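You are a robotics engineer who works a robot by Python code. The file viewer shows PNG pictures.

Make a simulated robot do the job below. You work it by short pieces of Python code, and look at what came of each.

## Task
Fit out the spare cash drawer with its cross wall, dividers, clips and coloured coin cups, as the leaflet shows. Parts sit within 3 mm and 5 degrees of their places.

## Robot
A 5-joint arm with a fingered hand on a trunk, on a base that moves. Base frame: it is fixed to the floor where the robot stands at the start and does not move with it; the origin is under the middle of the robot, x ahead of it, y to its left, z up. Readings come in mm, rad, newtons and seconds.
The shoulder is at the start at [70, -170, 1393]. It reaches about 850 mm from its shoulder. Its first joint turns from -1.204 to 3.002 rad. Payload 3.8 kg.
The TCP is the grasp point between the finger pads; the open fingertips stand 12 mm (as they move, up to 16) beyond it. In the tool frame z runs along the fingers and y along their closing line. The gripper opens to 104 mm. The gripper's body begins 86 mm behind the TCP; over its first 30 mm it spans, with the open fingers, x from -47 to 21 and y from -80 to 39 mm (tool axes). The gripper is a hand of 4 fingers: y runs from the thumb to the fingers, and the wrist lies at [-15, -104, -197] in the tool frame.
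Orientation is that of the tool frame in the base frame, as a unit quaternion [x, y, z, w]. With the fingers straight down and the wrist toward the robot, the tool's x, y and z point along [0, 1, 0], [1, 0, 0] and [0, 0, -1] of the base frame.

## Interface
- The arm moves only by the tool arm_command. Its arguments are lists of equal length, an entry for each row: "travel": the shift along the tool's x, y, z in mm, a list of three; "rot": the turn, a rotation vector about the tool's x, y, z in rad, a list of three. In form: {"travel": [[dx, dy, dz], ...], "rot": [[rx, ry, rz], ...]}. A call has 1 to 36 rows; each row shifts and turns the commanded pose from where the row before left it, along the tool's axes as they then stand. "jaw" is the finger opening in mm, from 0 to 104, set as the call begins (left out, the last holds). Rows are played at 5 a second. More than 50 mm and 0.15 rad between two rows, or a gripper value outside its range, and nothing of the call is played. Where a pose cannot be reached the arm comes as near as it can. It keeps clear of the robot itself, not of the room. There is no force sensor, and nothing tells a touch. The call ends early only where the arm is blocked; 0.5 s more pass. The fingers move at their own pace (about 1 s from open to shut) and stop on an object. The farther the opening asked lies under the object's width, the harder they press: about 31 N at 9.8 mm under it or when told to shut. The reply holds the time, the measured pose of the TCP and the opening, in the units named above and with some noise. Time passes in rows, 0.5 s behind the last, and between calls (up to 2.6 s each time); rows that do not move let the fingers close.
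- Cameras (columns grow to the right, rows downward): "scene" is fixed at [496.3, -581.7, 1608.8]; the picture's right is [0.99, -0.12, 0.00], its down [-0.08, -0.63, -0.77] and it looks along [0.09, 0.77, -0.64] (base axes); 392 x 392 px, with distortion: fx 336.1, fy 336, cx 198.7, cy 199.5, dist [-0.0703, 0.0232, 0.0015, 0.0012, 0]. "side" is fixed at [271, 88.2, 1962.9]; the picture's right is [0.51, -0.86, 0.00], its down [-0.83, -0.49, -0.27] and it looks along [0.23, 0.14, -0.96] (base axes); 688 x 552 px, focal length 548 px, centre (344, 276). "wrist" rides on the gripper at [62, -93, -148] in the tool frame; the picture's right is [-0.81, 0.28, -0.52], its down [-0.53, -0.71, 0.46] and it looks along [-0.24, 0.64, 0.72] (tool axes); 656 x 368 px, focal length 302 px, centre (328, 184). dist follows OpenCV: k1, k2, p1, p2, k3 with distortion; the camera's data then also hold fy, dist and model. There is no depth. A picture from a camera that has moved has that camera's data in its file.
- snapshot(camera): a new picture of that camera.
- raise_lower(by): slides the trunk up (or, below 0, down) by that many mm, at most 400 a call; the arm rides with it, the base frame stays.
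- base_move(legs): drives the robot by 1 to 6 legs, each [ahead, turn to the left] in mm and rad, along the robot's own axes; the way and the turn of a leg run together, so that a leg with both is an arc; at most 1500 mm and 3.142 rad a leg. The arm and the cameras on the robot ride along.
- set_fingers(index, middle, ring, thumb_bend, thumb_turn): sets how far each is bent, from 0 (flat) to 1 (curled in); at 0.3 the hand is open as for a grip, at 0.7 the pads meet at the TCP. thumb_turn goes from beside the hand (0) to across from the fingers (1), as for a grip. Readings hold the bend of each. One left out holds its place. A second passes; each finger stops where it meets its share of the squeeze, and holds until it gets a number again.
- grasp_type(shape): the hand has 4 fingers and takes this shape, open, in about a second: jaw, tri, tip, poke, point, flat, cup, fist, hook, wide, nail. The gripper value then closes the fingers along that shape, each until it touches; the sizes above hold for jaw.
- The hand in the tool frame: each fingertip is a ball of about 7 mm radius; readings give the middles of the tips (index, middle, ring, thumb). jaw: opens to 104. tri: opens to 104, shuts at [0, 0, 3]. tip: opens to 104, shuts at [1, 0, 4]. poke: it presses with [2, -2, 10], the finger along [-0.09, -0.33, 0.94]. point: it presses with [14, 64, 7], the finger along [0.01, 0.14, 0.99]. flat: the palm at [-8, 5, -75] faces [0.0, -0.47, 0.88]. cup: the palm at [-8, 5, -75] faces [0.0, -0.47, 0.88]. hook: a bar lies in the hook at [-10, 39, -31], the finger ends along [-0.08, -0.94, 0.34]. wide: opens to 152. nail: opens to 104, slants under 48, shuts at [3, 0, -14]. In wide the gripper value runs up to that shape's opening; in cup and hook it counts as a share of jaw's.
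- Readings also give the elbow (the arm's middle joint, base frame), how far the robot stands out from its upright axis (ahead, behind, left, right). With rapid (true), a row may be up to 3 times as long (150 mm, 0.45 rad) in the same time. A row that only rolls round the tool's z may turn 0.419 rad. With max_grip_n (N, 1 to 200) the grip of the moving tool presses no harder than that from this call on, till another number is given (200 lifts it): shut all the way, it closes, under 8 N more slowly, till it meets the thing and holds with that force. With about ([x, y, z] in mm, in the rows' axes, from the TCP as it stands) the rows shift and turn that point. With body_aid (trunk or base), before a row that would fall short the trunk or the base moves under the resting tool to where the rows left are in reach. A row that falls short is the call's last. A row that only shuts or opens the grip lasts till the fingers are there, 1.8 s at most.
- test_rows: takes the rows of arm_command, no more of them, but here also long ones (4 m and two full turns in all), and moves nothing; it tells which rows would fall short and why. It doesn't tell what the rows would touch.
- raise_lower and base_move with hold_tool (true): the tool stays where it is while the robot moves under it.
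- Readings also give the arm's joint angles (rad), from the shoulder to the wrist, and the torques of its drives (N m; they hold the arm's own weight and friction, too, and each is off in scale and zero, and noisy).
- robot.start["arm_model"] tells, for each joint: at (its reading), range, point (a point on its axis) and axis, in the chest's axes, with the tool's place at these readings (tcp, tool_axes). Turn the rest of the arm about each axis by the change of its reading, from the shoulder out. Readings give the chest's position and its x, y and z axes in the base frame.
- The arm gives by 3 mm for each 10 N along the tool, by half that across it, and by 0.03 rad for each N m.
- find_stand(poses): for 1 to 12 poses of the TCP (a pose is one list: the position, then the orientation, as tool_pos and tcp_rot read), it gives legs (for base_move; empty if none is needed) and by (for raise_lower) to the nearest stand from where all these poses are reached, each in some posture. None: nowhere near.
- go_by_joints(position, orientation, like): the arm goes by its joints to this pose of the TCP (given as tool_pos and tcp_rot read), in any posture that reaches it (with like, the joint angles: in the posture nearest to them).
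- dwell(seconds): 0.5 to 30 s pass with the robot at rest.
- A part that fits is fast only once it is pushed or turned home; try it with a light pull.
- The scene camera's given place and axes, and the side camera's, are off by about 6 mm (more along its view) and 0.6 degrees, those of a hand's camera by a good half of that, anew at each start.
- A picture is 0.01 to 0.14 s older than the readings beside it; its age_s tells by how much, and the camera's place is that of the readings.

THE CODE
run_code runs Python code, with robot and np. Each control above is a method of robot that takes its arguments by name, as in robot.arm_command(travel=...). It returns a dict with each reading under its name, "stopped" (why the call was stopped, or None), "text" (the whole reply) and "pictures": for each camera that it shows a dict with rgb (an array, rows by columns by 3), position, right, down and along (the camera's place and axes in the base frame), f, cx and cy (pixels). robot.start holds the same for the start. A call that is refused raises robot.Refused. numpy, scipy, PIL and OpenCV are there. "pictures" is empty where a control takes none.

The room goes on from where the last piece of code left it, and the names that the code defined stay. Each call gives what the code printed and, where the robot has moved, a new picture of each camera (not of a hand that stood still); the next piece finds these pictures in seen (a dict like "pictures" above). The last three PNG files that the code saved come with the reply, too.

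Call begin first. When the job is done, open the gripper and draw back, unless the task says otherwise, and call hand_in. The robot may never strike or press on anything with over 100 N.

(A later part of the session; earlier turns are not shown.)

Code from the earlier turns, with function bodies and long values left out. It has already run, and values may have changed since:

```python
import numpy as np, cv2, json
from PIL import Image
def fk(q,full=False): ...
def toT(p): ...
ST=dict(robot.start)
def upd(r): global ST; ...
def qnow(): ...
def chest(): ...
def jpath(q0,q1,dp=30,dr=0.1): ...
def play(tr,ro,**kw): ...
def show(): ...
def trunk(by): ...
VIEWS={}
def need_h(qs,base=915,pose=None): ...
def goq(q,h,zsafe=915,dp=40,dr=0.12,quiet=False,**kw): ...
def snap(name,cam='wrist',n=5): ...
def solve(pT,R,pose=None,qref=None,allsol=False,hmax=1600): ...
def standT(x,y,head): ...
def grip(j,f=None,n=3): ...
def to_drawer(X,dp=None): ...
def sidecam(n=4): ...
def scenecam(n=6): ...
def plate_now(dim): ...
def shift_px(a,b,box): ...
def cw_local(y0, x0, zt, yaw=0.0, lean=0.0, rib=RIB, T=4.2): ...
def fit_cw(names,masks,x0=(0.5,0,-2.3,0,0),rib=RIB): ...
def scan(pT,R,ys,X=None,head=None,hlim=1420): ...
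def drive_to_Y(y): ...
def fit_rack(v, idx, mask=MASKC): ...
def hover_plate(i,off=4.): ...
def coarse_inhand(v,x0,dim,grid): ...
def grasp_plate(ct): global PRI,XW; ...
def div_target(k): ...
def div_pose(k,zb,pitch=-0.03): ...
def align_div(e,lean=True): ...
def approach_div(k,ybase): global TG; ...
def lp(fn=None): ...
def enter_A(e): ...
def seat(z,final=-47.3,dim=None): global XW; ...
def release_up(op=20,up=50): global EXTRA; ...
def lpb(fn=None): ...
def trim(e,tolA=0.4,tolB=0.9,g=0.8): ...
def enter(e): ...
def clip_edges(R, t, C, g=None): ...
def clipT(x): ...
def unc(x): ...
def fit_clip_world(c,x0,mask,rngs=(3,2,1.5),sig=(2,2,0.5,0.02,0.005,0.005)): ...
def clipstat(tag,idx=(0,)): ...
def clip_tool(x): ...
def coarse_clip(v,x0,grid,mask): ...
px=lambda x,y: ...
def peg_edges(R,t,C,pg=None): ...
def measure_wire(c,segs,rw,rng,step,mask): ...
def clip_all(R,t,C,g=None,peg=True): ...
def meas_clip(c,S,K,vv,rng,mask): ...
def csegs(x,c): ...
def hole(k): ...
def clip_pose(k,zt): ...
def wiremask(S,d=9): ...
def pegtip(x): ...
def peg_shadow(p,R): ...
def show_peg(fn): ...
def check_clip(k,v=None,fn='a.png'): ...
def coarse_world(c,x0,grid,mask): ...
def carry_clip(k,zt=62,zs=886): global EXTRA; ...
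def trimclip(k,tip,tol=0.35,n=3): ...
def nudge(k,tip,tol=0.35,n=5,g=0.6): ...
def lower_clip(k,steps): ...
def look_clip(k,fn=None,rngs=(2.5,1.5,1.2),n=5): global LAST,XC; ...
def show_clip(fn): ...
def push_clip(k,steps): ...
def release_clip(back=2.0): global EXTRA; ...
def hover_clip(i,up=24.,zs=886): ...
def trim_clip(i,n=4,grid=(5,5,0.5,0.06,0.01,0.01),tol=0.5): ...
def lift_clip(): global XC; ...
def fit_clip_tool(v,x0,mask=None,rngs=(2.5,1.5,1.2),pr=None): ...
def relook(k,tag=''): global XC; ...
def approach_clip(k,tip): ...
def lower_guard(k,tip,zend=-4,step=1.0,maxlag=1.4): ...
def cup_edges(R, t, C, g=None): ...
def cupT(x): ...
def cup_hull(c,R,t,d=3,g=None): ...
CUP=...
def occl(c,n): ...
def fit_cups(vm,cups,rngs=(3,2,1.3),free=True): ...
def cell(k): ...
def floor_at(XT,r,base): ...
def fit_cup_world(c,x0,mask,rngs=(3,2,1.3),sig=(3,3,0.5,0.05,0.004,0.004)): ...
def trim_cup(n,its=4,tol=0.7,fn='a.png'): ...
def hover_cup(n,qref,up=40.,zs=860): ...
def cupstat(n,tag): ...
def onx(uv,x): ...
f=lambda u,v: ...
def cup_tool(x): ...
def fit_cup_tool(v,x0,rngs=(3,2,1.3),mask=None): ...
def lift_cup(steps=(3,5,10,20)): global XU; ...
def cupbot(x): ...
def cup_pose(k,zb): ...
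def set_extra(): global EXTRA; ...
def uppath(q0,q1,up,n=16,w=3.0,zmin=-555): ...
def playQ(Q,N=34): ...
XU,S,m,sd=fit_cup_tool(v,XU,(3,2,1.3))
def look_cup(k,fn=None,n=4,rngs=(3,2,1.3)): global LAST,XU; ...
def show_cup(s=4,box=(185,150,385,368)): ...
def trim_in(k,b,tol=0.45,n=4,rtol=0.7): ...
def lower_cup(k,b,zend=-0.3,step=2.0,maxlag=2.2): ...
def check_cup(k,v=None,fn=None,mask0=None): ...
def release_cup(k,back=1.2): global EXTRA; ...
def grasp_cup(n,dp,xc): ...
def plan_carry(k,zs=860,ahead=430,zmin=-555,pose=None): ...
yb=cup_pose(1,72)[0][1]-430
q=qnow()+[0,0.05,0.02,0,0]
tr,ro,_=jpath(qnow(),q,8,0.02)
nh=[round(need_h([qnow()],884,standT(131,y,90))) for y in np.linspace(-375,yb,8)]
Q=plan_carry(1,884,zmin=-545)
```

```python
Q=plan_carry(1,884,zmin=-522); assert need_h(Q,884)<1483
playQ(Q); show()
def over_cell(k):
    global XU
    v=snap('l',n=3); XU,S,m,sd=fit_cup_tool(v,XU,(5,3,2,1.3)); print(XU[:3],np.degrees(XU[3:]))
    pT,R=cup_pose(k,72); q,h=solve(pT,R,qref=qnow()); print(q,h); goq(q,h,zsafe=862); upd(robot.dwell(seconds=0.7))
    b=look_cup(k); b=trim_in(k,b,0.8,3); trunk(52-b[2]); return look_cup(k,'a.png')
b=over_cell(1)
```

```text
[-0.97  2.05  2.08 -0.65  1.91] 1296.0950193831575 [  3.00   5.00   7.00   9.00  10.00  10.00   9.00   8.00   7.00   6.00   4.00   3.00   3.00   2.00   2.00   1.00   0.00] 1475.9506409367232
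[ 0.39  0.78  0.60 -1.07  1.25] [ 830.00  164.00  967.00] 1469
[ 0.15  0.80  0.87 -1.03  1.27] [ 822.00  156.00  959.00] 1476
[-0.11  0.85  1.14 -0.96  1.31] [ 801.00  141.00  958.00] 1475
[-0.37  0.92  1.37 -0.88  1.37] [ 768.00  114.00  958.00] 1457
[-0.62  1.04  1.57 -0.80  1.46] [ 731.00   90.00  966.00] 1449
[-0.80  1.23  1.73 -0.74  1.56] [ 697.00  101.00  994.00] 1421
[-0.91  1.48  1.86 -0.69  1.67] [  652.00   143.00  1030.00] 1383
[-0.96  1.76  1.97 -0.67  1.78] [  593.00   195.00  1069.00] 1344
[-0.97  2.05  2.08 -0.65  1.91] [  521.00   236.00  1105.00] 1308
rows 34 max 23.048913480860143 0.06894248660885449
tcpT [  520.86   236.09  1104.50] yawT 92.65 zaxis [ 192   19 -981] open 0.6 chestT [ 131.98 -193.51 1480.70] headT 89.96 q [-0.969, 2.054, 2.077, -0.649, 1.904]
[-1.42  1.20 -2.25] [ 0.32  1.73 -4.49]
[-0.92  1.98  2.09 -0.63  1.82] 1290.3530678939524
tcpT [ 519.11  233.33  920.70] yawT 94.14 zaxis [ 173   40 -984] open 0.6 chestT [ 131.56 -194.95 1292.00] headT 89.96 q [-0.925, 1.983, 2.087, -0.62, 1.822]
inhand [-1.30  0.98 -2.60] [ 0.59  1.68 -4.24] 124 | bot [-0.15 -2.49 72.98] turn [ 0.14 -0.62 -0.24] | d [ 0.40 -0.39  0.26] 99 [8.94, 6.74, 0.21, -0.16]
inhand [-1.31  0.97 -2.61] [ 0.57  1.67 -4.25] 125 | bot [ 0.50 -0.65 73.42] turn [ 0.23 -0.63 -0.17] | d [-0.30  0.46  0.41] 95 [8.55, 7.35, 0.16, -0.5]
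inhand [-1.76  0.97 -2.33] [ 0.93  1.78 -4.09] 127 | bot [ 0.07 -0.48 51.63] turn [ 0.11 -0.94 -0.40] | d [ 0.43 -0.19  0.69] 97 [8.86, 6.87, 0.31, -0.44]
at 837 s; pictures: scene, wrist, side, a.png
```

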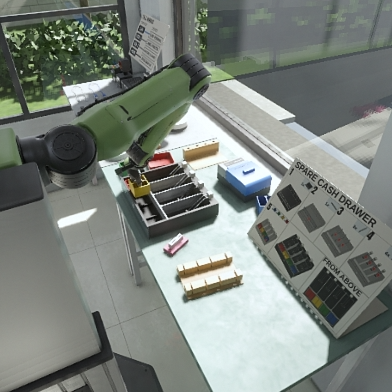

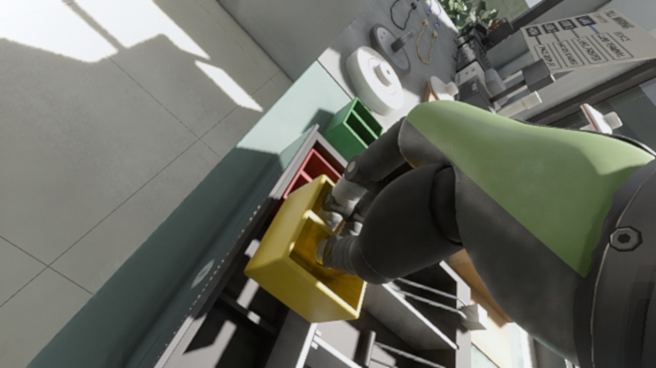

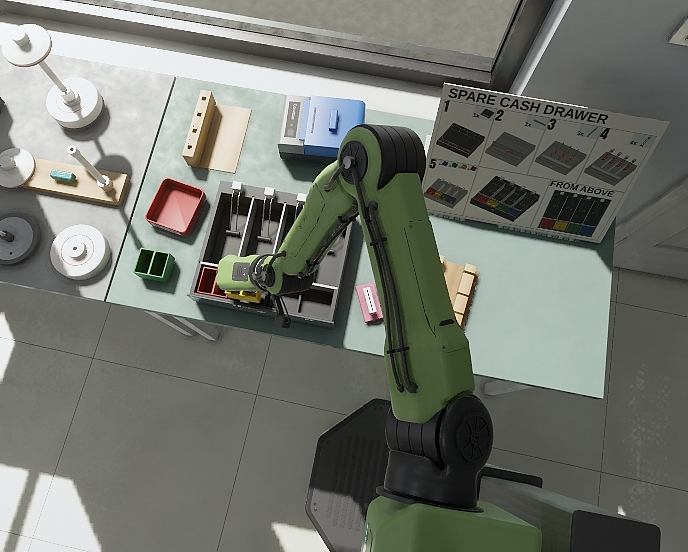

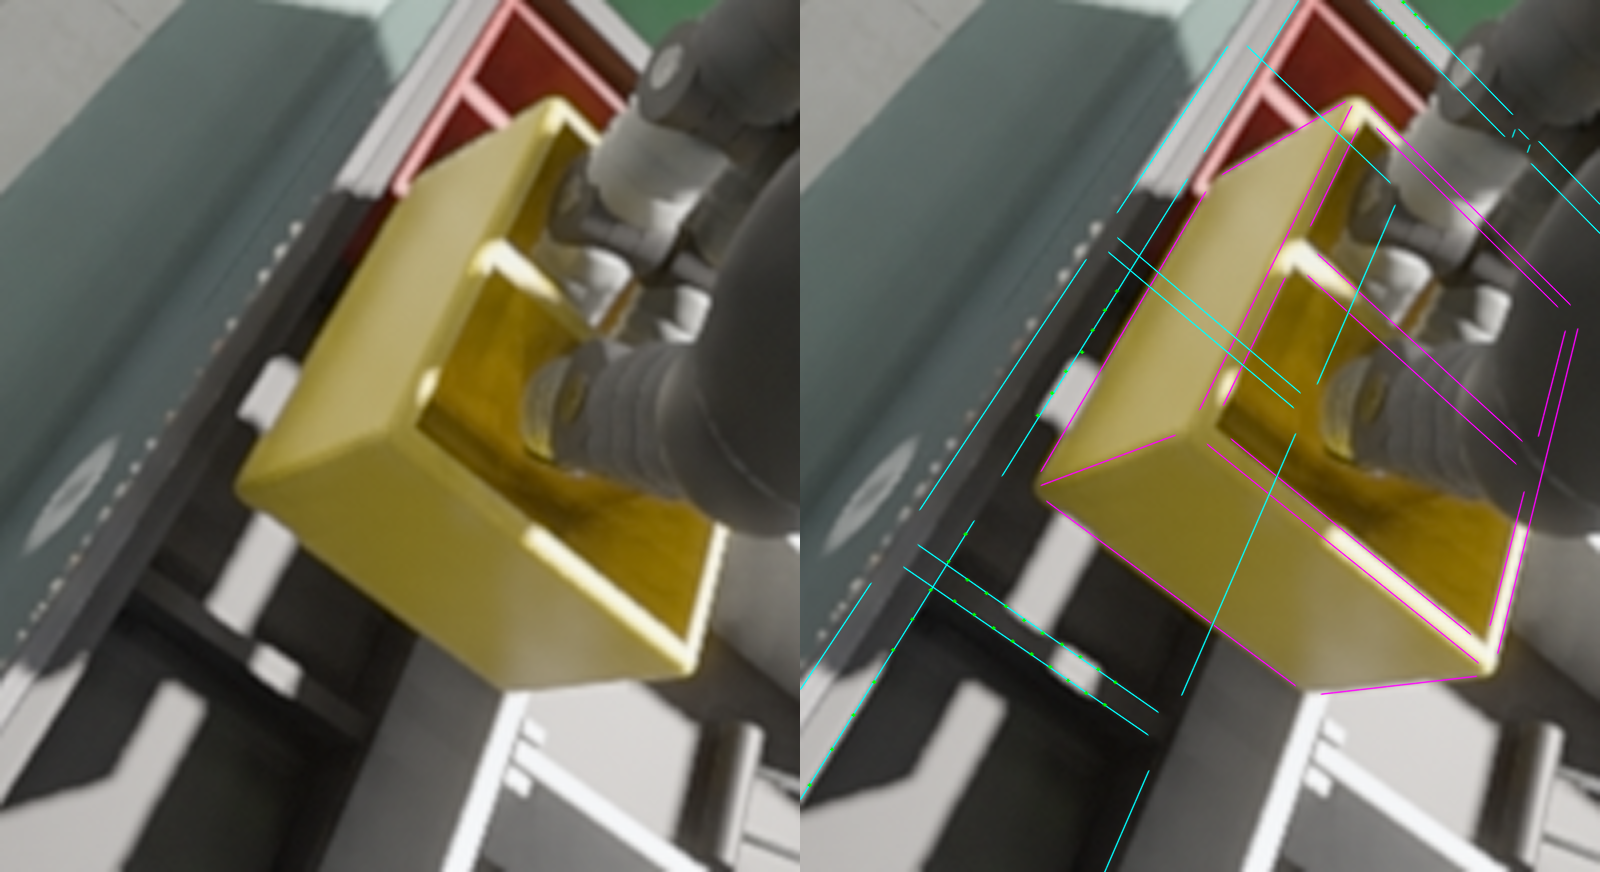

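```python
def insert_cup(k,b):
    for z in (44,30,15):
        trunk(z-b[2]); b=look_cup(k)
    b=trim_in(k,b,0.45,4); Image.fromarray(show_cup()).save('b.png'); return lower_cup(k,b,maxlag=2.6)
b=insert_cup(1,b)
```

```text
inhand [-1.79  1.03 -2.16] [ 1.02  1.88 -4.05] 105 | bot [-0.24  0.16 43.81] turn [ 0.19 -1.03 -0.45] | d [ 0.29 -0.79 -0.27] 92 [9.08, 6.83, 0.22, -0.13]
inhand [-1.93  1.05 -1.98] [ 0.99  1.82 -3.80] 101 | bot [  0.32   0.02  29.36] turn [ 0.08 -0.96 -0.75] | d [-0.44 -0.46 -0.37] 70 [8.77, 6.59, 0.02, -0.4]
inhand [-1.89  0.99 -2.07] [ 0.87  1.74 -3.81] 88 | bot [-0.34  0.32 15.46] turn [ 0.18 -0.82 -0.70] | d [ 0.68  0.11 -0.18] 36 [8.25, 6.51, 0.26, -0.39]
inhand [-1.92  1.01 -2.01] [ 0.84  1.74 -3.75] 90 | bot [ 0.56 -0.49 15.60] turn [ 0.16 -0.19 -0.26] | d [ 0.37 -0.21  0.56] 38 [8.78, 7.53, 0.33, -0.75]
inhand [-1.89  0.98 -2.08] [ 0.92  1.73 -3.74] 90 | bot [-0.09 -0.19 15.57] turn [ 0.08 -0.26 -0.28] | d [ 0.71  0.09  0.46] 39 [8.62, 7.32, 0.34, -0.5]
inhand [-1.87  0.82 -2.49] [ 0.48  1.58 -3.71] 90 | bot [ 0.50 -0.22 13.43] turn [-0.20  0.20 -0.31] | d [ 0.66 -0.05  0.59] 39 [9.63, 7.5, 0.02, -0.2]
    lag 0.0 tcp [-0.96 -1.19 50.00]
inhand [-2.03  0.81 -2.29] [ 0.64  1.61 -2.71] 87 | bot [  0.89   0.17  11.33] turn [-0.18  0.07 -1.33] | d [ 0.42 -0.21  0.85] 34 [8.85, 6.5, 0.41, -0.39]
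    lag 0.0 tcp [-0.67 -0.79 48.07]
inhand [-2.60  0.66 -1.98] [ 1.62  1.17 -1.86] 89 | bot [ 0.15  0.17  9.64] turn [-0.44 -0.97 -2.12] | d [ 0.44  0.07  0.46] 33 [8.39, 6.99, 0.27, -0.36]
    lag 0.3 tcp [-1.31 -0.86 46.58]
inhand [-2.50  0.25 -3.13] [-2.17 -2.24 -1.81] 82 | bot [ 2.42  1.41  8.71] turn [-4.07  2.74 -2.12] | d [ 0.85 -0.64 -0.10] 31 [8.28, 7.16, 0.1, -0.35]
    lag 1.4 tcp [-1.25 -1.71 44.41]
inhand [-1.86 -0.33 -4.74] [-0.46 -2.43 -1.74] 80 | bot [ 0.60  1.05  8.29] turn [-4.10  1.03 -2.24] | d [ 0.10 -0.27 -0.25] 30 [8.5, 7.35, 0.16, -0.2]
    lag 3.0 tcp [-1.00 -1.37 42.59]
STOPPED
at 845 s; pictures: scene, wrist, side, b.png, a.png
```

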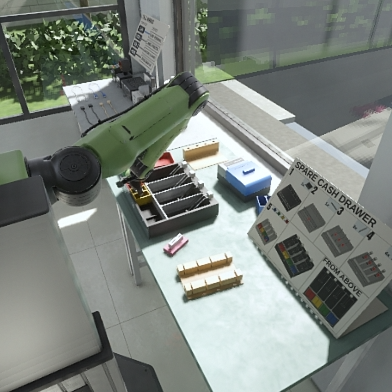

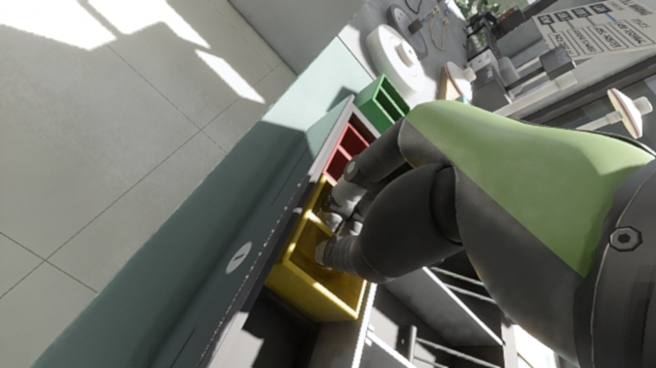

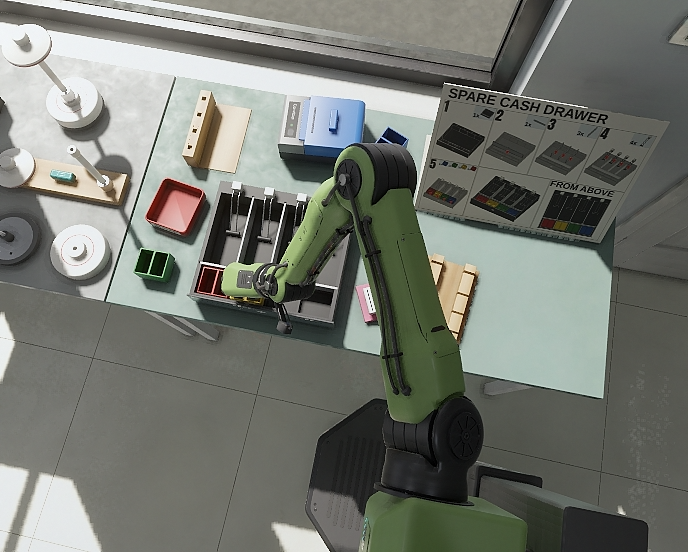

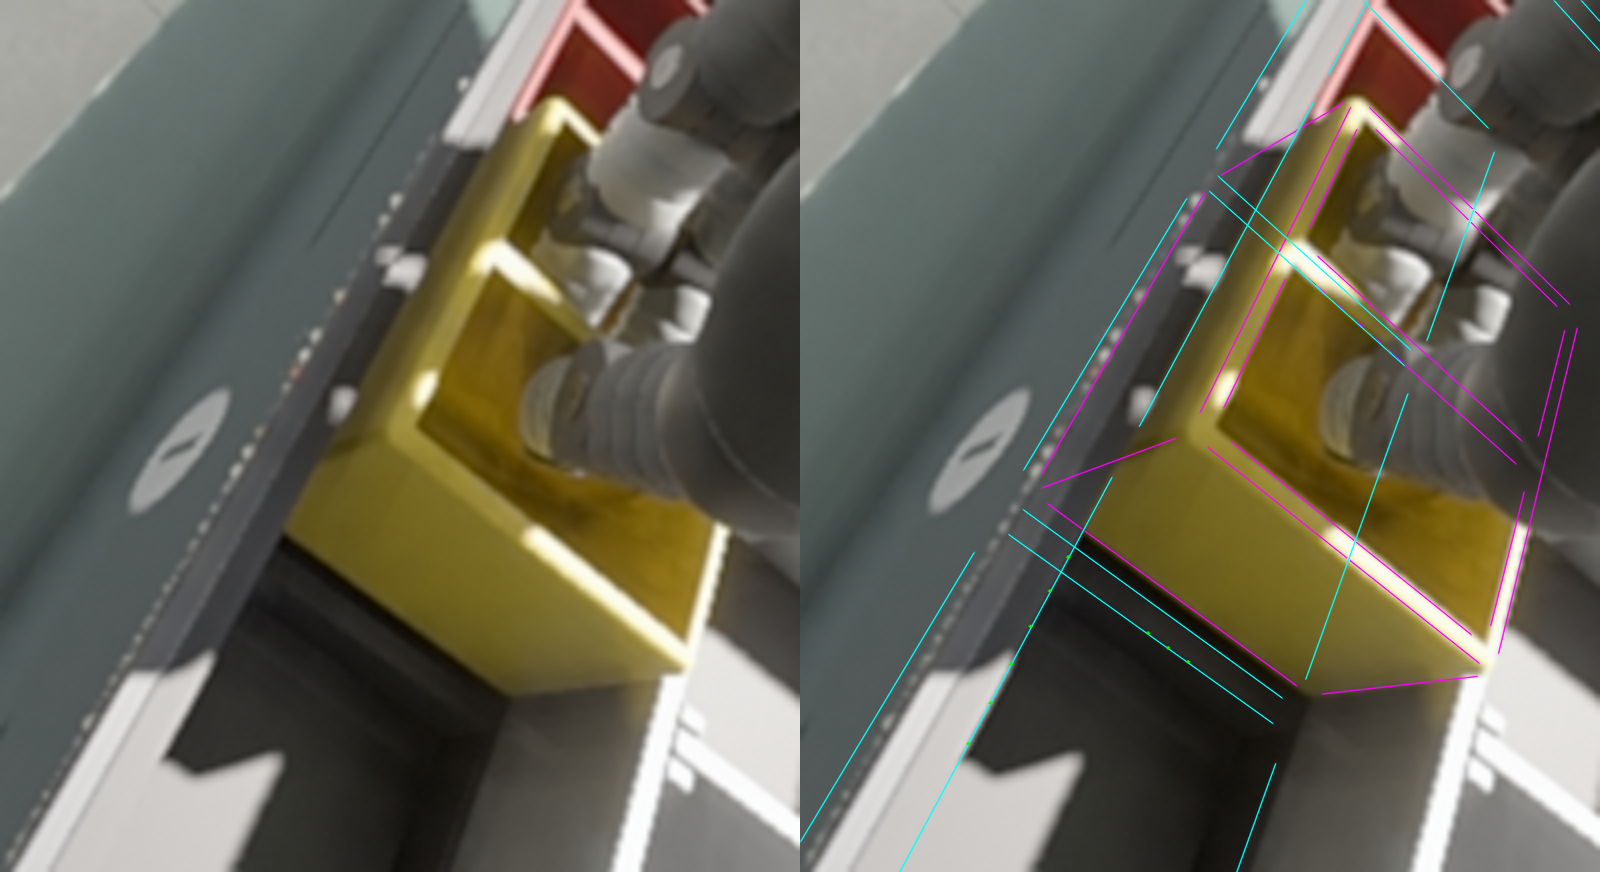

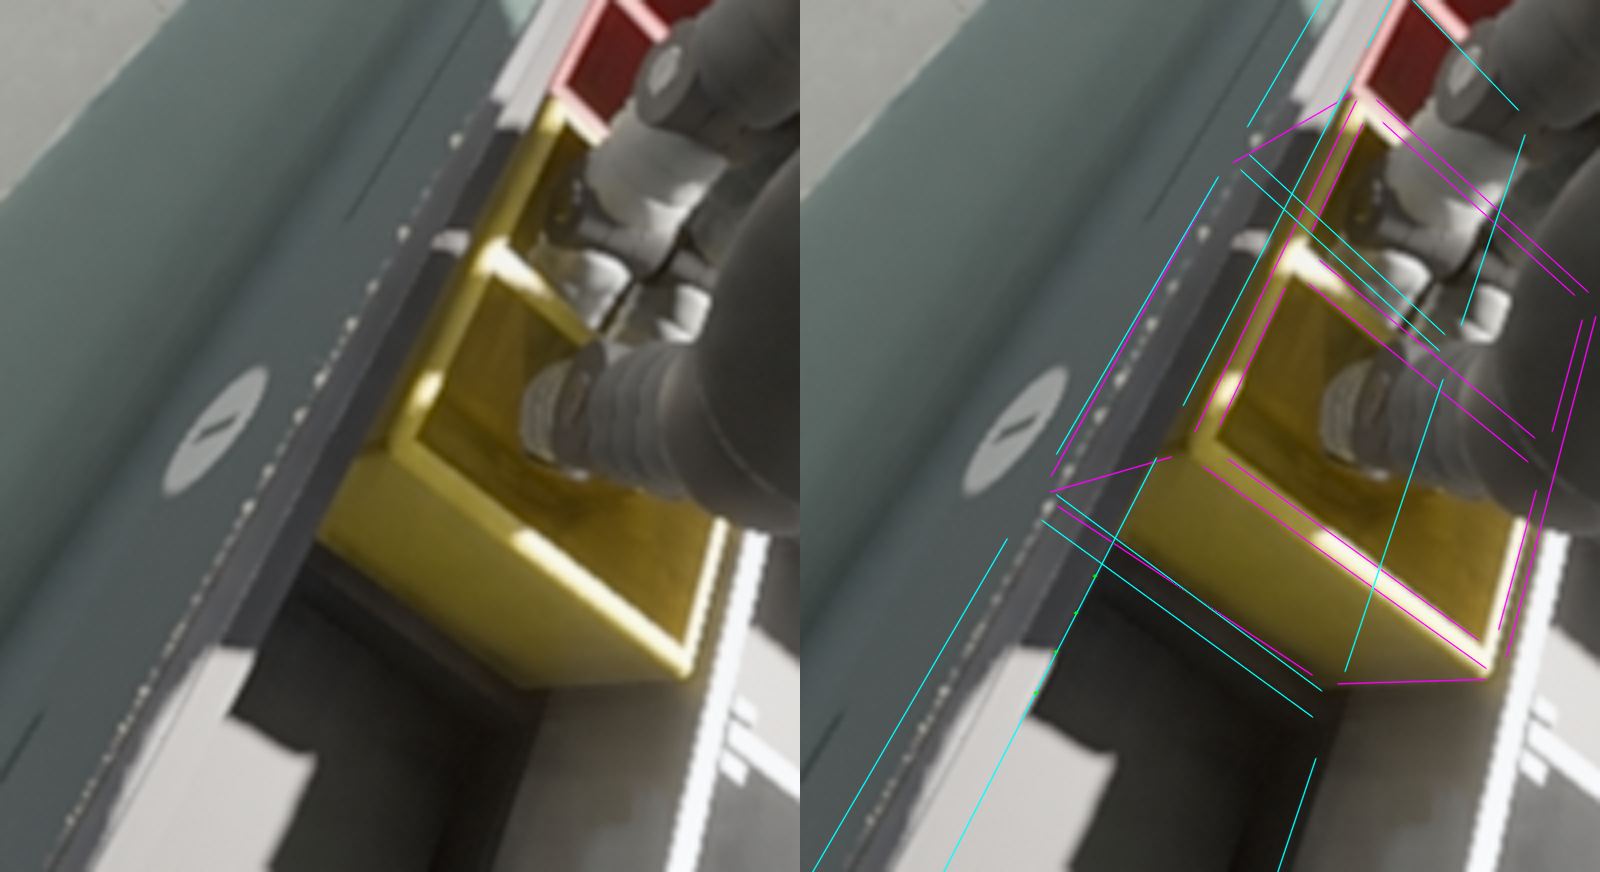

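```python
for d in (3,3,4):
    trunk(d); b=look_cup(1,rngs=(4,3,2,1.3))
trunk(8); b=look_cup(1,'a.png',rngs=(4,3,2,1.3)); print(ST['fingertips'])
```

```text
inhand [-1.24 -0.68 -5.22] [ 0.83 -0.75 -1.99] 82 | bot [-1.19 -0.23 11.60] turn [-2.51 -0.21 -2.00] | d [ 0.33 -0.51  0.07] 31 [8.41, 6.65, 0.28, -0.62]
inhand [-1.18 -1.46 -6.51] [ 0.60 -0.05 -1.48] 88 | bot [-1.05 -1.70 15.09] turn [-1.93  0.01 -2.50] | d [ 0.74 -0.41  0.81] 37 [9.37, 6.86, 0.14, -0.16]
inhand [-1.96  0.49 -2.22] [ 1.33  1.05 -0.75] 94 | bot [-0.22  0.13 15.93] turn [-0.77 -0.63 -3.27] | d [ 1.06 -0.18  0.44] 39 [8.61, 6.93, 0.23, -0.58]
inhand [-2.10  0.64 -1.78] [ 1.41  1.09 -0.81] 94 | bot [-0.78 -0.44 22.83] turn [-0.82 -0.77 -3.22] | d [-0.25  0.18  0.32] 55 [9.19, 7.6, 0.24, 0.06]
[[9.1, 6.7, 3.4], [-8.2, 7.6, 4.6], [-24.9, -5.3, -65.4], [0.2, -7.0, 2.8]]
at 848 s; pictures: scene, wrist, side, a.png
```

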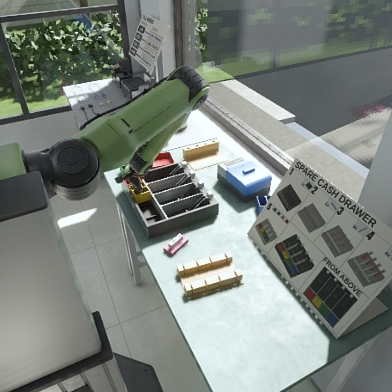

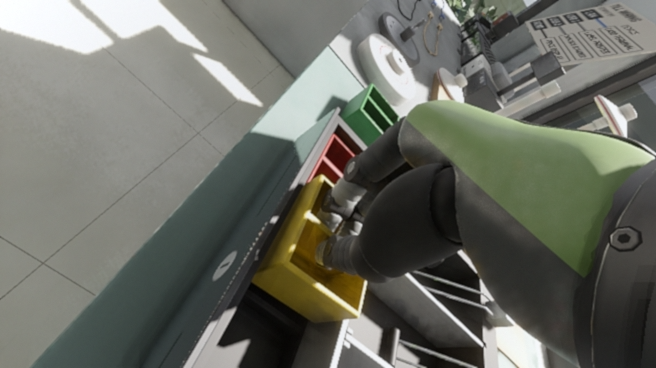

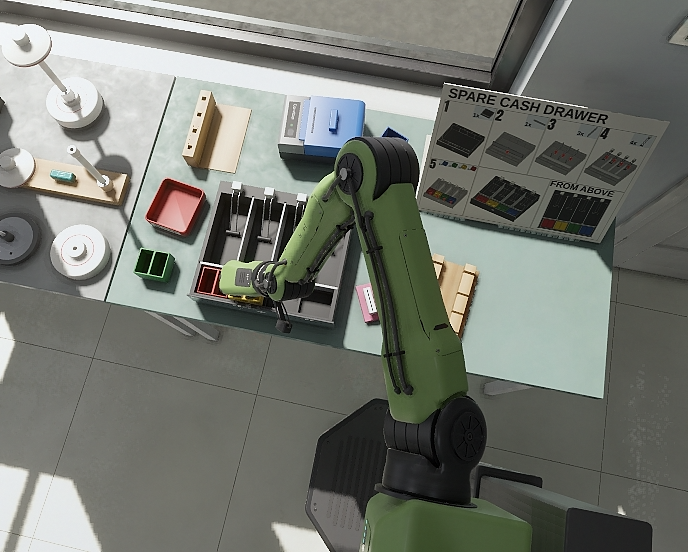

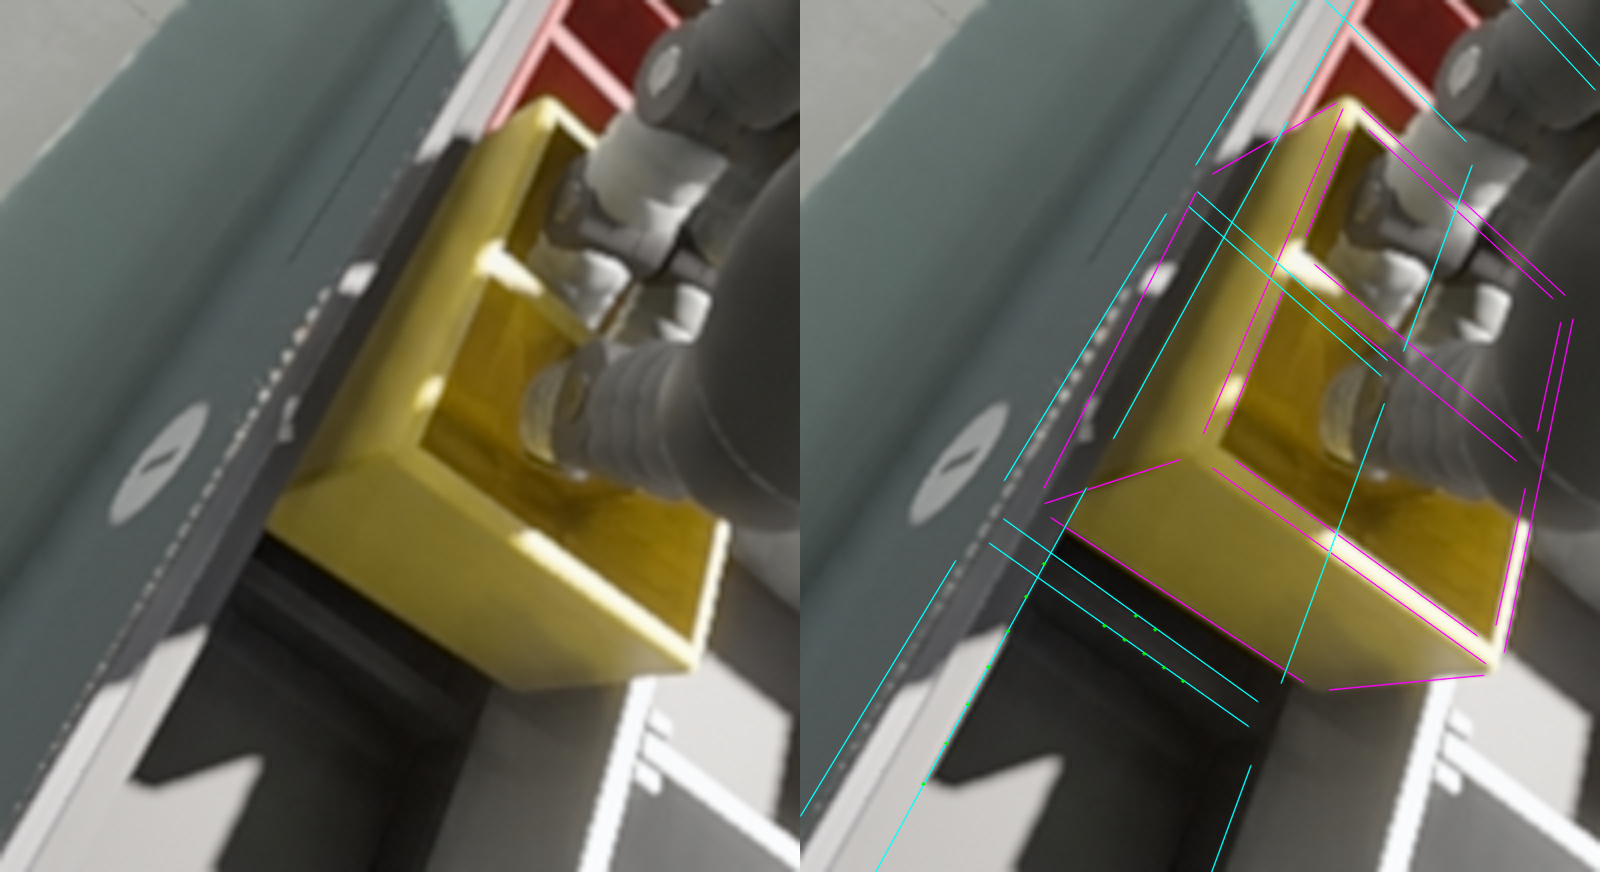

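```python
b=trim_in(1,b,0.5,4); trunk(15-b[2]); b=look_cup(1,rngs=(2,1.3))
b=trim_in(1,b,0.45,4); Image.fromarray(show_cup()).save('b.png')
def lower_cup(k,b,zend=-0.3,step=2.0,maxlag=2.2):
    lag=0; x0=XU.copy()
    while b[2]>zend:
        z0=b[2]; st=step if b[2]>2.5 else 1.2; trunk(-st); b=look_cup(k,n=3,rngs=(2,1.5,1.2)); lag=max(0,lag+st-(z0-b[2])); print('    lag %.1f'%lag,'tcp',to_drawer(LAST['p'])-cell(k))
        if lag>maxlag or np.abs(XU[3:5]-x0[3:5]).max()>0.055: print('STOPPED'); break
    Image.fromarray(show_cup()).save('a.png'); return b
b=lower_cup(1,b,maxlag=2.6)
```

```text
inhand [-1.91  0.66 -1.74] [ 1.45  0.91 -1.33] 92 | bot [-0.07  0.84 23.31] turn [-0.19  0.04  0.21] | d [ 0.52 -0.10  0.75] 62 [9.46, 6.46, 0.3, -0.37]
inhand [-1.90  0.65 -1.76] [ 1.46  0.92 -1.34] 90 | bot [-0.18  0.82 23.27] turn [-0.17  0.06  0.18] | d [ 0.48 -0.20  0.58] 59 [10.3, 6.21, 0.31, -0.35]
inhand [-1.90  0.65 -1.74] [ 1.45  0.92 -1.30] 91 | bot [-0.20 -0.21 23.24] turn [-0.29  0.03  0.20] | d [ 0.77  0.05  0.18] 58 [10.29, 6.18, 0.19, -0.86]
inhand [-1.96  0.69 -1.68] [ 1.11  0.84 -1.50] 93 | bot [ 0.87 -0.44 15.04] turn [-0.39  0.38  0.36] | d [ 0.82  0.13  0.05] 44 [10.42, 6.74, 0.4, -0.17]
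inhand [-1.88  0.63 -1.83] [ 1.17  0.84 -1.43] 91 | bot [-0.53 -0.18 15.46] turn [-0.20  0.34  0.31] | d [ 0.82  0.21  0.44] 41 [9.44, 6.65, 0.17, -0.34]
inhand [-1.88  0.63 -1.83] [ 1.19  0.83 -1.42] 92 | bot [-0.39 -0.25 15.40] turn [-0.26  0.32  0.27] | d [ 0.75  0.12  0.38] 41 [10.37, 6.16, 0.42, -0.62]
inhand [-1.86  0.46 -2.23] [ 0.78  0.70 -1.35] 93 | bot [ 0.39 -0.48 14.07] turn [-0.41  0.68  0.26] | d [-0.38  0.49  0.44] 40 [8.95, 6.72, 0.3, -0.63]
    lag 0.7 tcp [-1.45 -1.20 50.90]
inhand [-1.88  0.58 -2.03] [ 0.94  0.71 -1.48] 89 | bot [-0.08  0.58 11.55] turn [-0.47  0.55  0.38] | d [-0.37 -0.09  0.39] 41 [9.37, 6.38, 0.06, -0.56]
    lag 0.2 tcp [-1.89 -0.31 48.57]
inhand [-1.93  0.72 -1.71] [ 1.28  0.85 -1.41] 89 | bot [-0.13  0.74  8.88] turn [-0.43  0.16  0.28] | d [-0.14 -0.55  1.15] 37 [10.64, 6.95, 0.27, 0.15]
    lag 0.0 tcp [-1.78 -0.26 46.20]
inhand [-1.87  0.62 -2.20] [ 1.12  0.12 -1.32] 86 | bot [ 0.23  0.33  7.71] turn [-0.88  0.36  0.21] | d [ 0.26 -0.45  0.54] 34 [9.0, 6.72, 0.25, -0.28]
    lag 0.8 tcp [-1.40 -0.88 44.57]
inhand [-1.72  0.47 -2.60] [ 1.21 -0.05 -1.34] 62 | bot [-0.48  0.96  6.12] turn [-1.06  0.29  0.24] | d [ 0.33 -0.68  0.44] 34 [9.58, 6.45, 0.38, -0.88]
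    lag 1.2 tcp [-1.84 -0.21 42.61]
inhand [-1.81  0.63 -2.57] [ 0.84 -0.86 -1.12] 65 | bot [ 0.06  1.61  4.27] turn [-2.06  0.63  0.00] | d [ 0.24 -0.04  0.36] 32 [9.16, 6.42, 0.26, -0.31]
    lag 1.4 tcp [-1.61 -0.41 40.74]
inhand [-1.05  0.03 -2.81] [ 2.48  1.65 -0.59] 45 | bot [-1.67 -0.16  1.73] turn [ 0.42 -0.97 -0.52] | d [ 0.34  0.05  0.00] 32 [10.02, 7.17, 0.15, -0.12]
    lag 0.9 tcp [-1.48  0.17 38.16]
inhand [-0.95 -0.02 -2.95] [ 2.31  1.46 -0.70] 49 | bot [-1.58 -0.86  1.31] turn [ 0.42 -0.82 -0.38] | d [-0.13 -0.16 -0.22] 30 [9.18, 6.81, 0.18, -0.57]
    lag 1.6 tcp [-1.36 -0.50 37.62]
inhand [-0.89 -0.36 -3.87] [ 3.52  2.44 -0.08] 43 | bot [-2.91 -1.08  1.09] turn [ 1.03 -1.93 -0.99] | d [ 0.13 -0.26  0.06] 30 [8.7, 6.04, 0.22, 0.0]
    lag 2.6 tcp [-1.69  0.11 36.50]
STOPPED
at 858 s; pictures: scene, wrist, side, b.png, a.png
```

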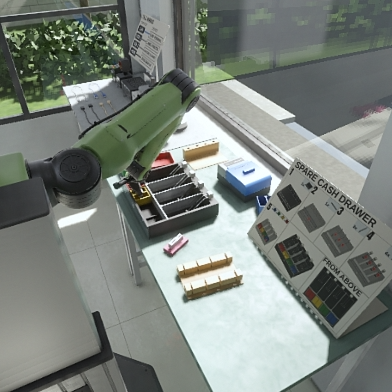

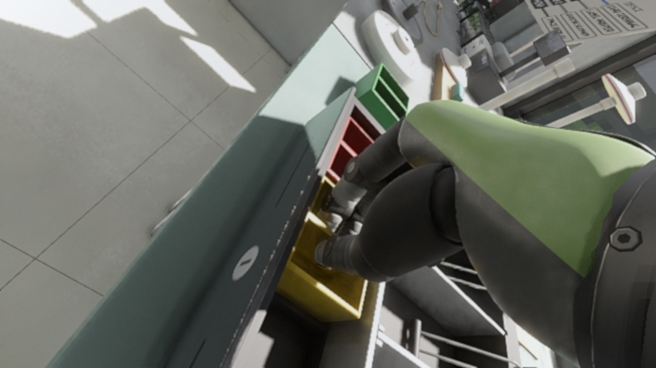

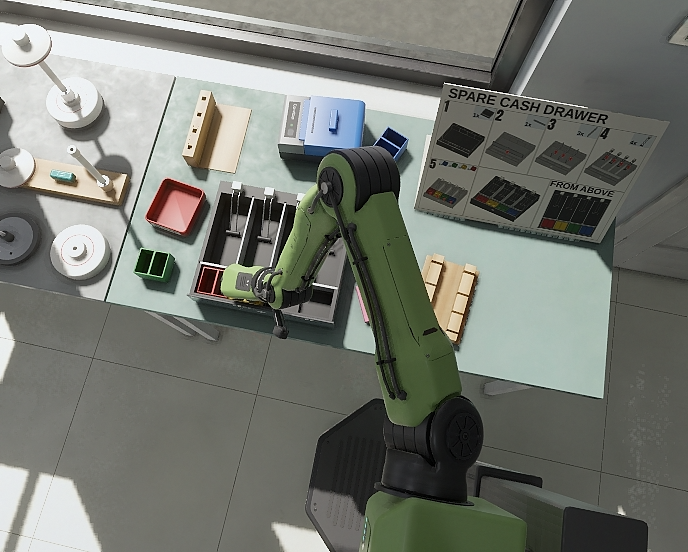

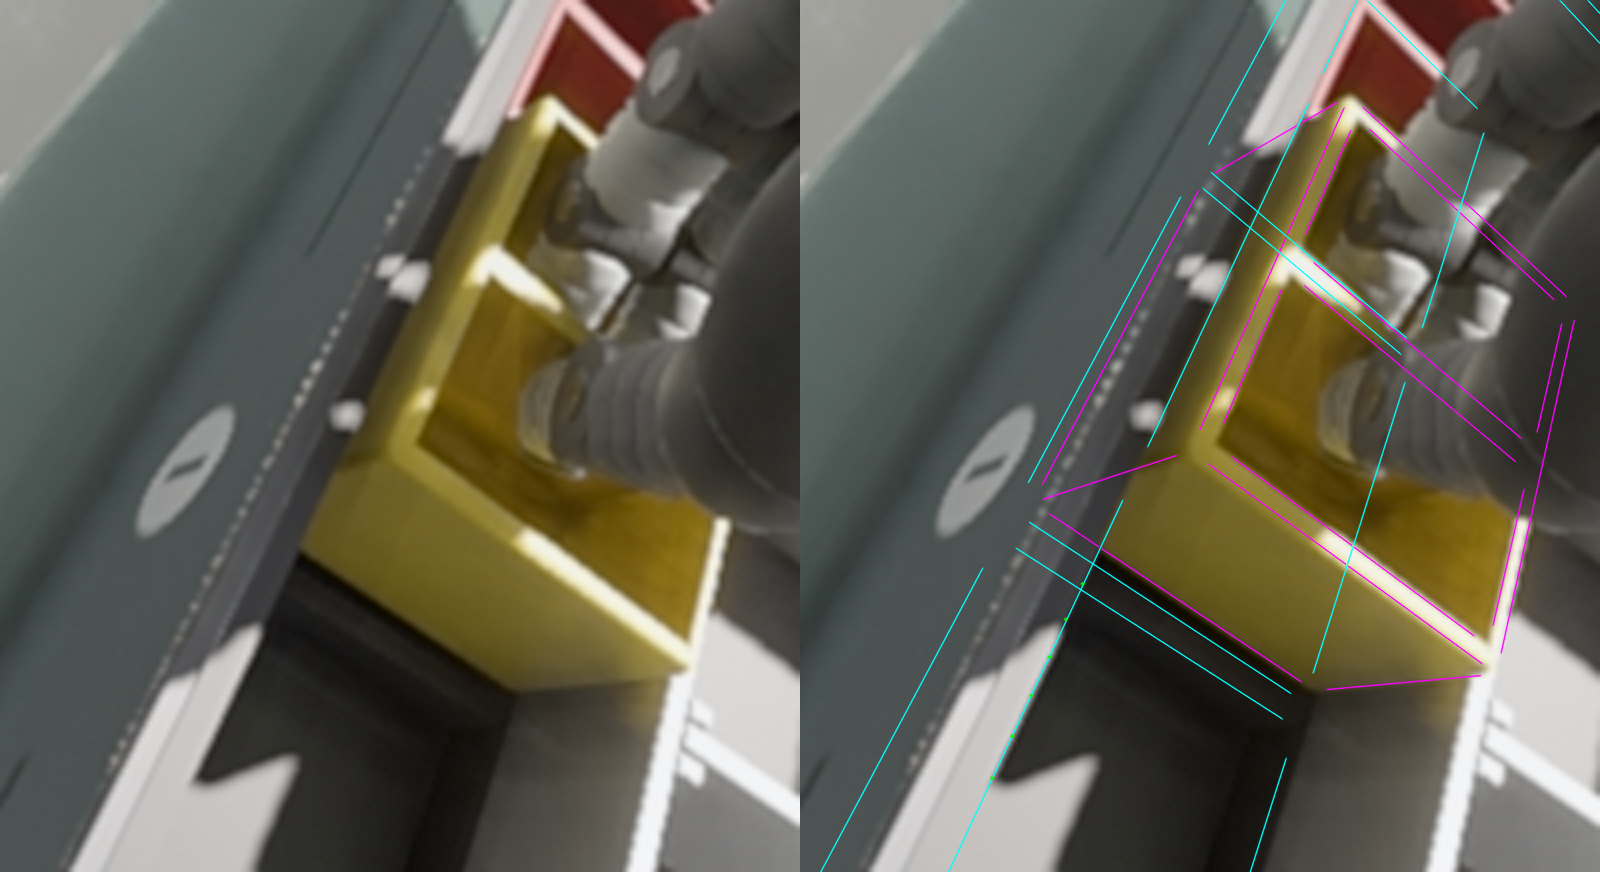

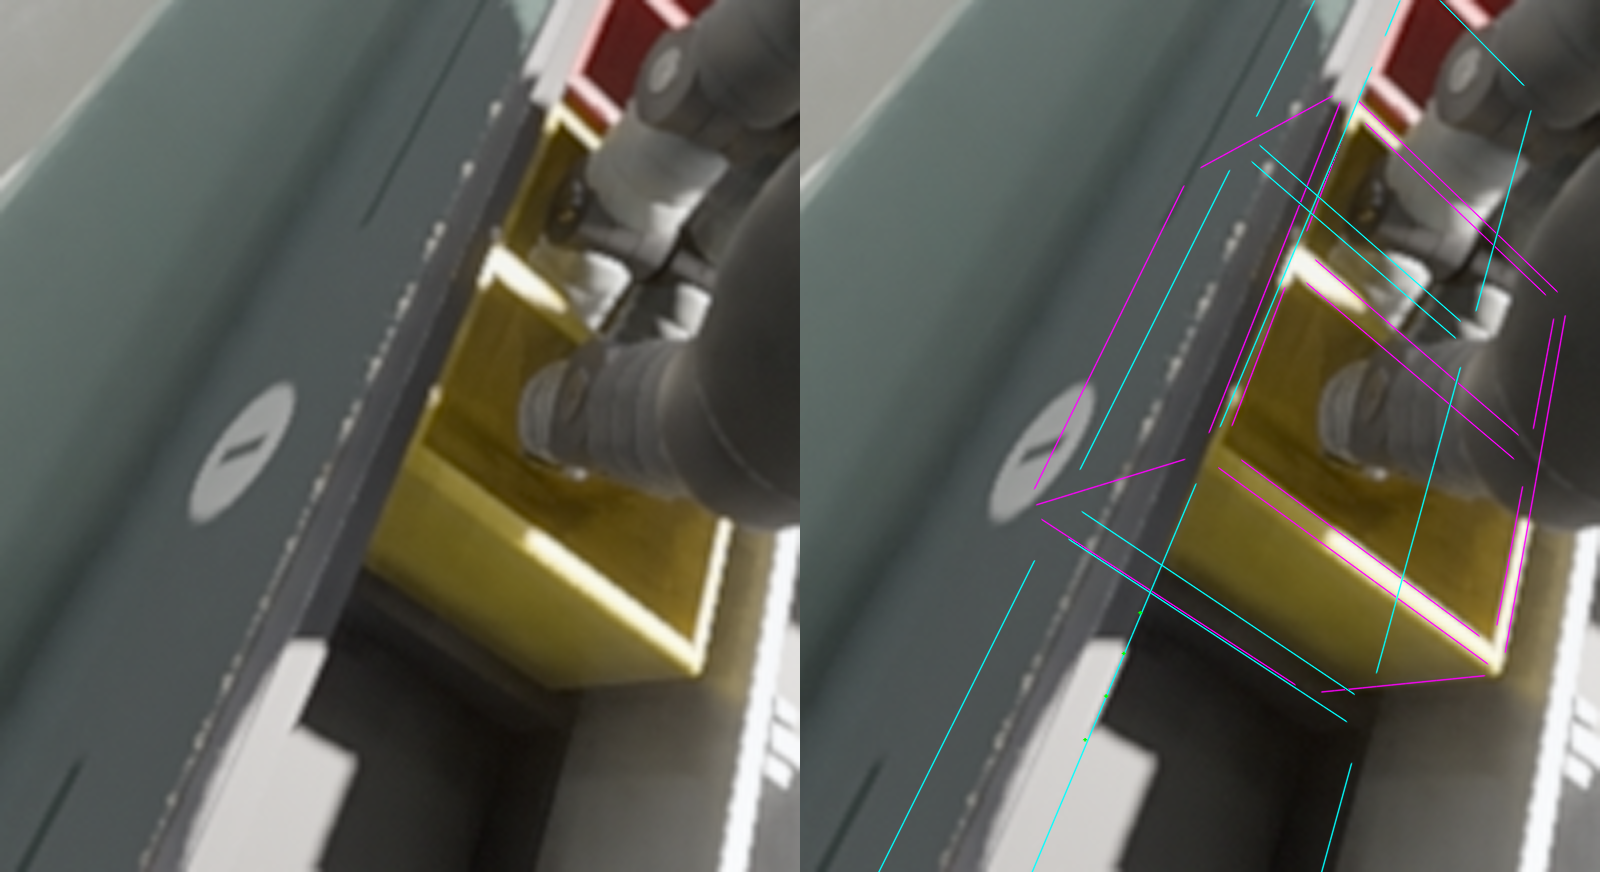

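```python
release_cup(1,0.8); check_cup(0,VIEWS['chk']);
```

```text
[[7.6, 8.3, 2.4], [-8.8, 8.2, 4.4], [-24.9, -5.3, -65.4], [0.5, -13.5, 3.5]]
cup 1 rel seat [-0.32 -0.66 -0.19] ang [-0.02 -0.16  0.07] 101 sd [ 0.43  0.43  0.73] [ 0.41  0.58  0.69]
cup 0 rel seat [ 0.63 -0.53 -0.10] ang [-0.06 -0.02 -0.03] 65 sd [ 0.57  1.34  1.33] [ 0.60  0.55  1.17]
at 863 s; pictures: scene, wrist, side, b.png, a.png
```

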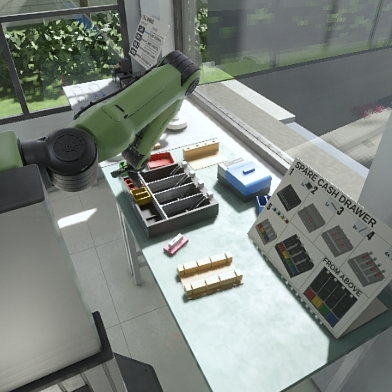

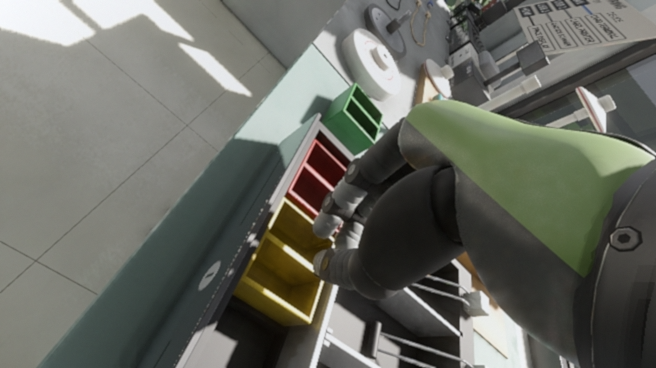

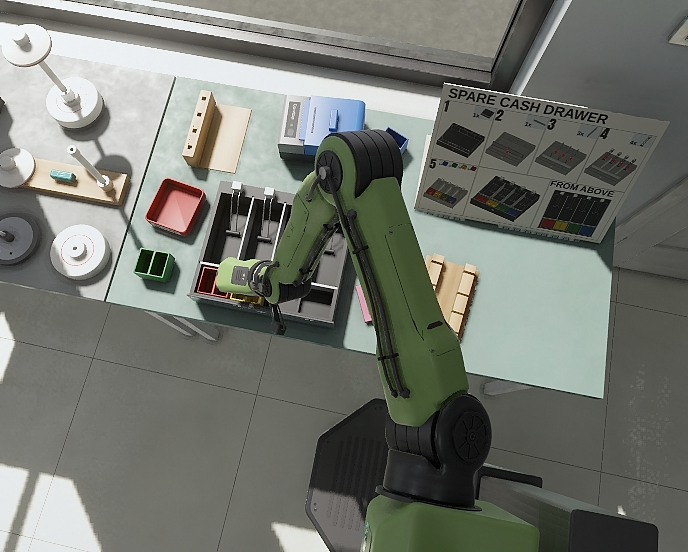

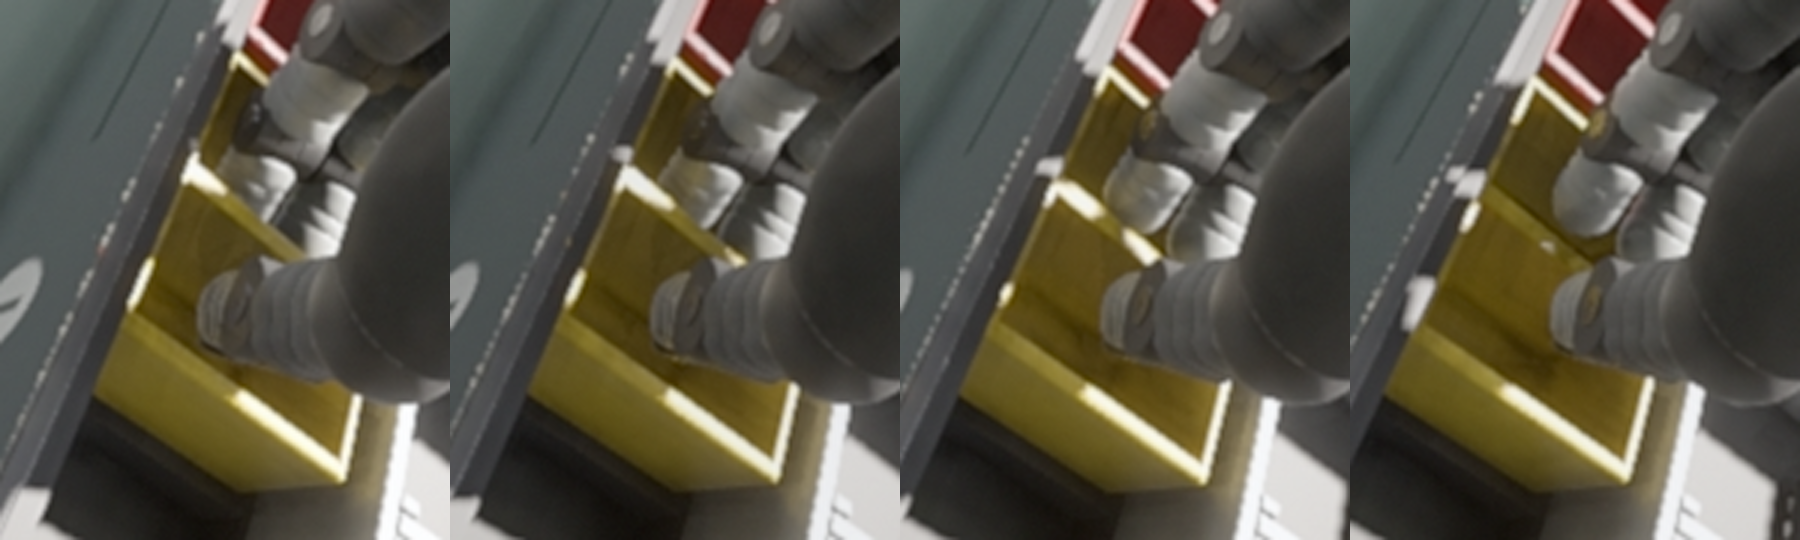

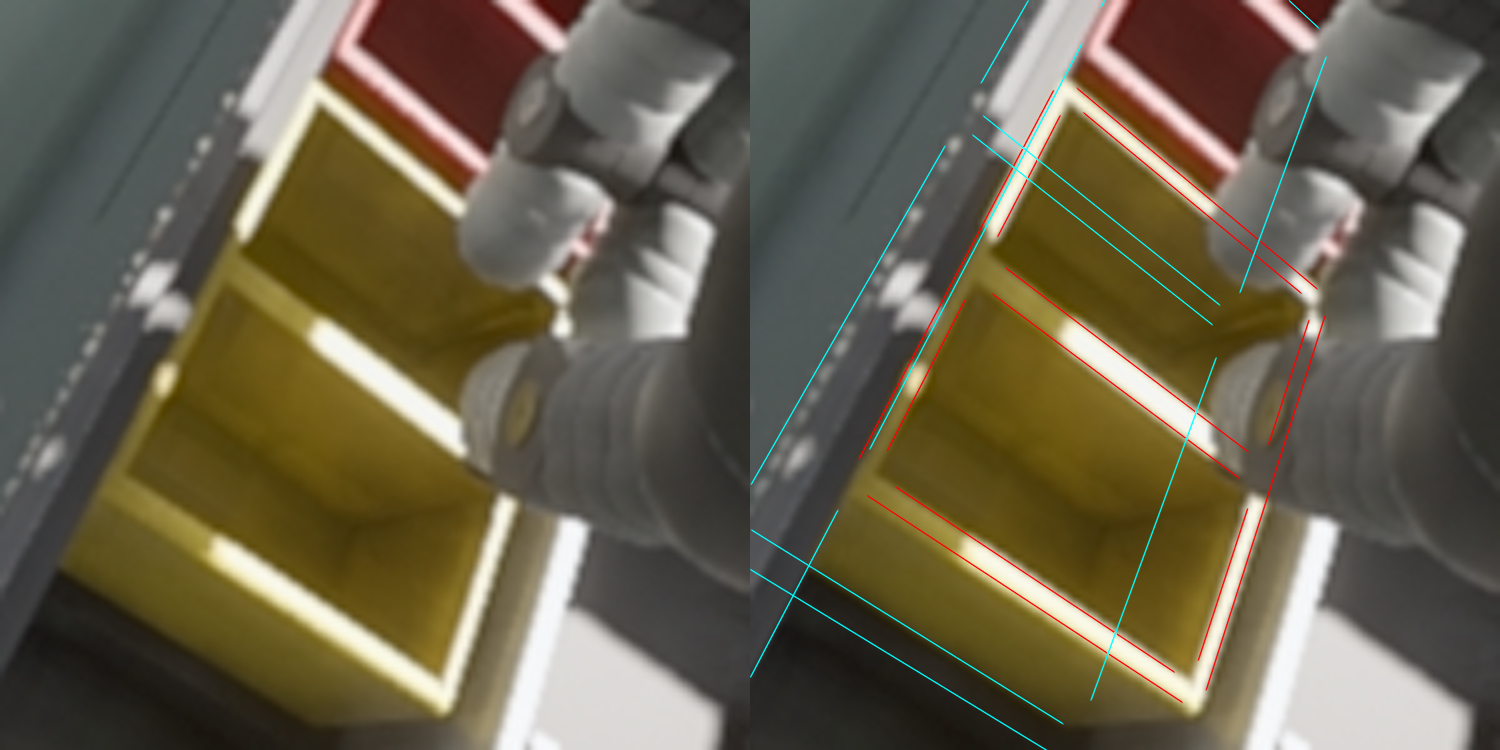

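```python
del CUP['yellow']
trunk(45); grip(10,7,n=4); drive_to_Y(26); dp,xc=hover_cup('green',[-1.0,2.05,2.0,-0.6,1.95],up=42,zs=862)
```

```text
opening 9.4 [[8.4, 11.9, 4.1], [-9.4, 11.9, 3.3], [-24.8, -6.9, -54.6], [-0.2, -12.8, 2.7]]
[-0.99  2.03  2.02 -0.61  1.93] 1266.339686862454
tcpT [ 539.99  454.42  881.30] yawT 89.51 zaxis [ 175   -5 -985] open 9.5 chestT [  131.25    25.55  1270.10] headT 89.96 q [-0.995, 2.039, 2.018, -0.609, 1.944]
green [ 540.45  453.67  839.55] [89.56 -0.02 -0.06] 121 err [ -0.11  -1.92 -42.51] [ 3.90  0.34  0.56]
green [ 540.53  453.29  840.02] [89.52  0.01 -0.08] 119 err [  0.32  -0.50 -42.93] [ 3.08 -0.35  1.41]
at 871 s; pictures: scene, wrist, side, a.png
```

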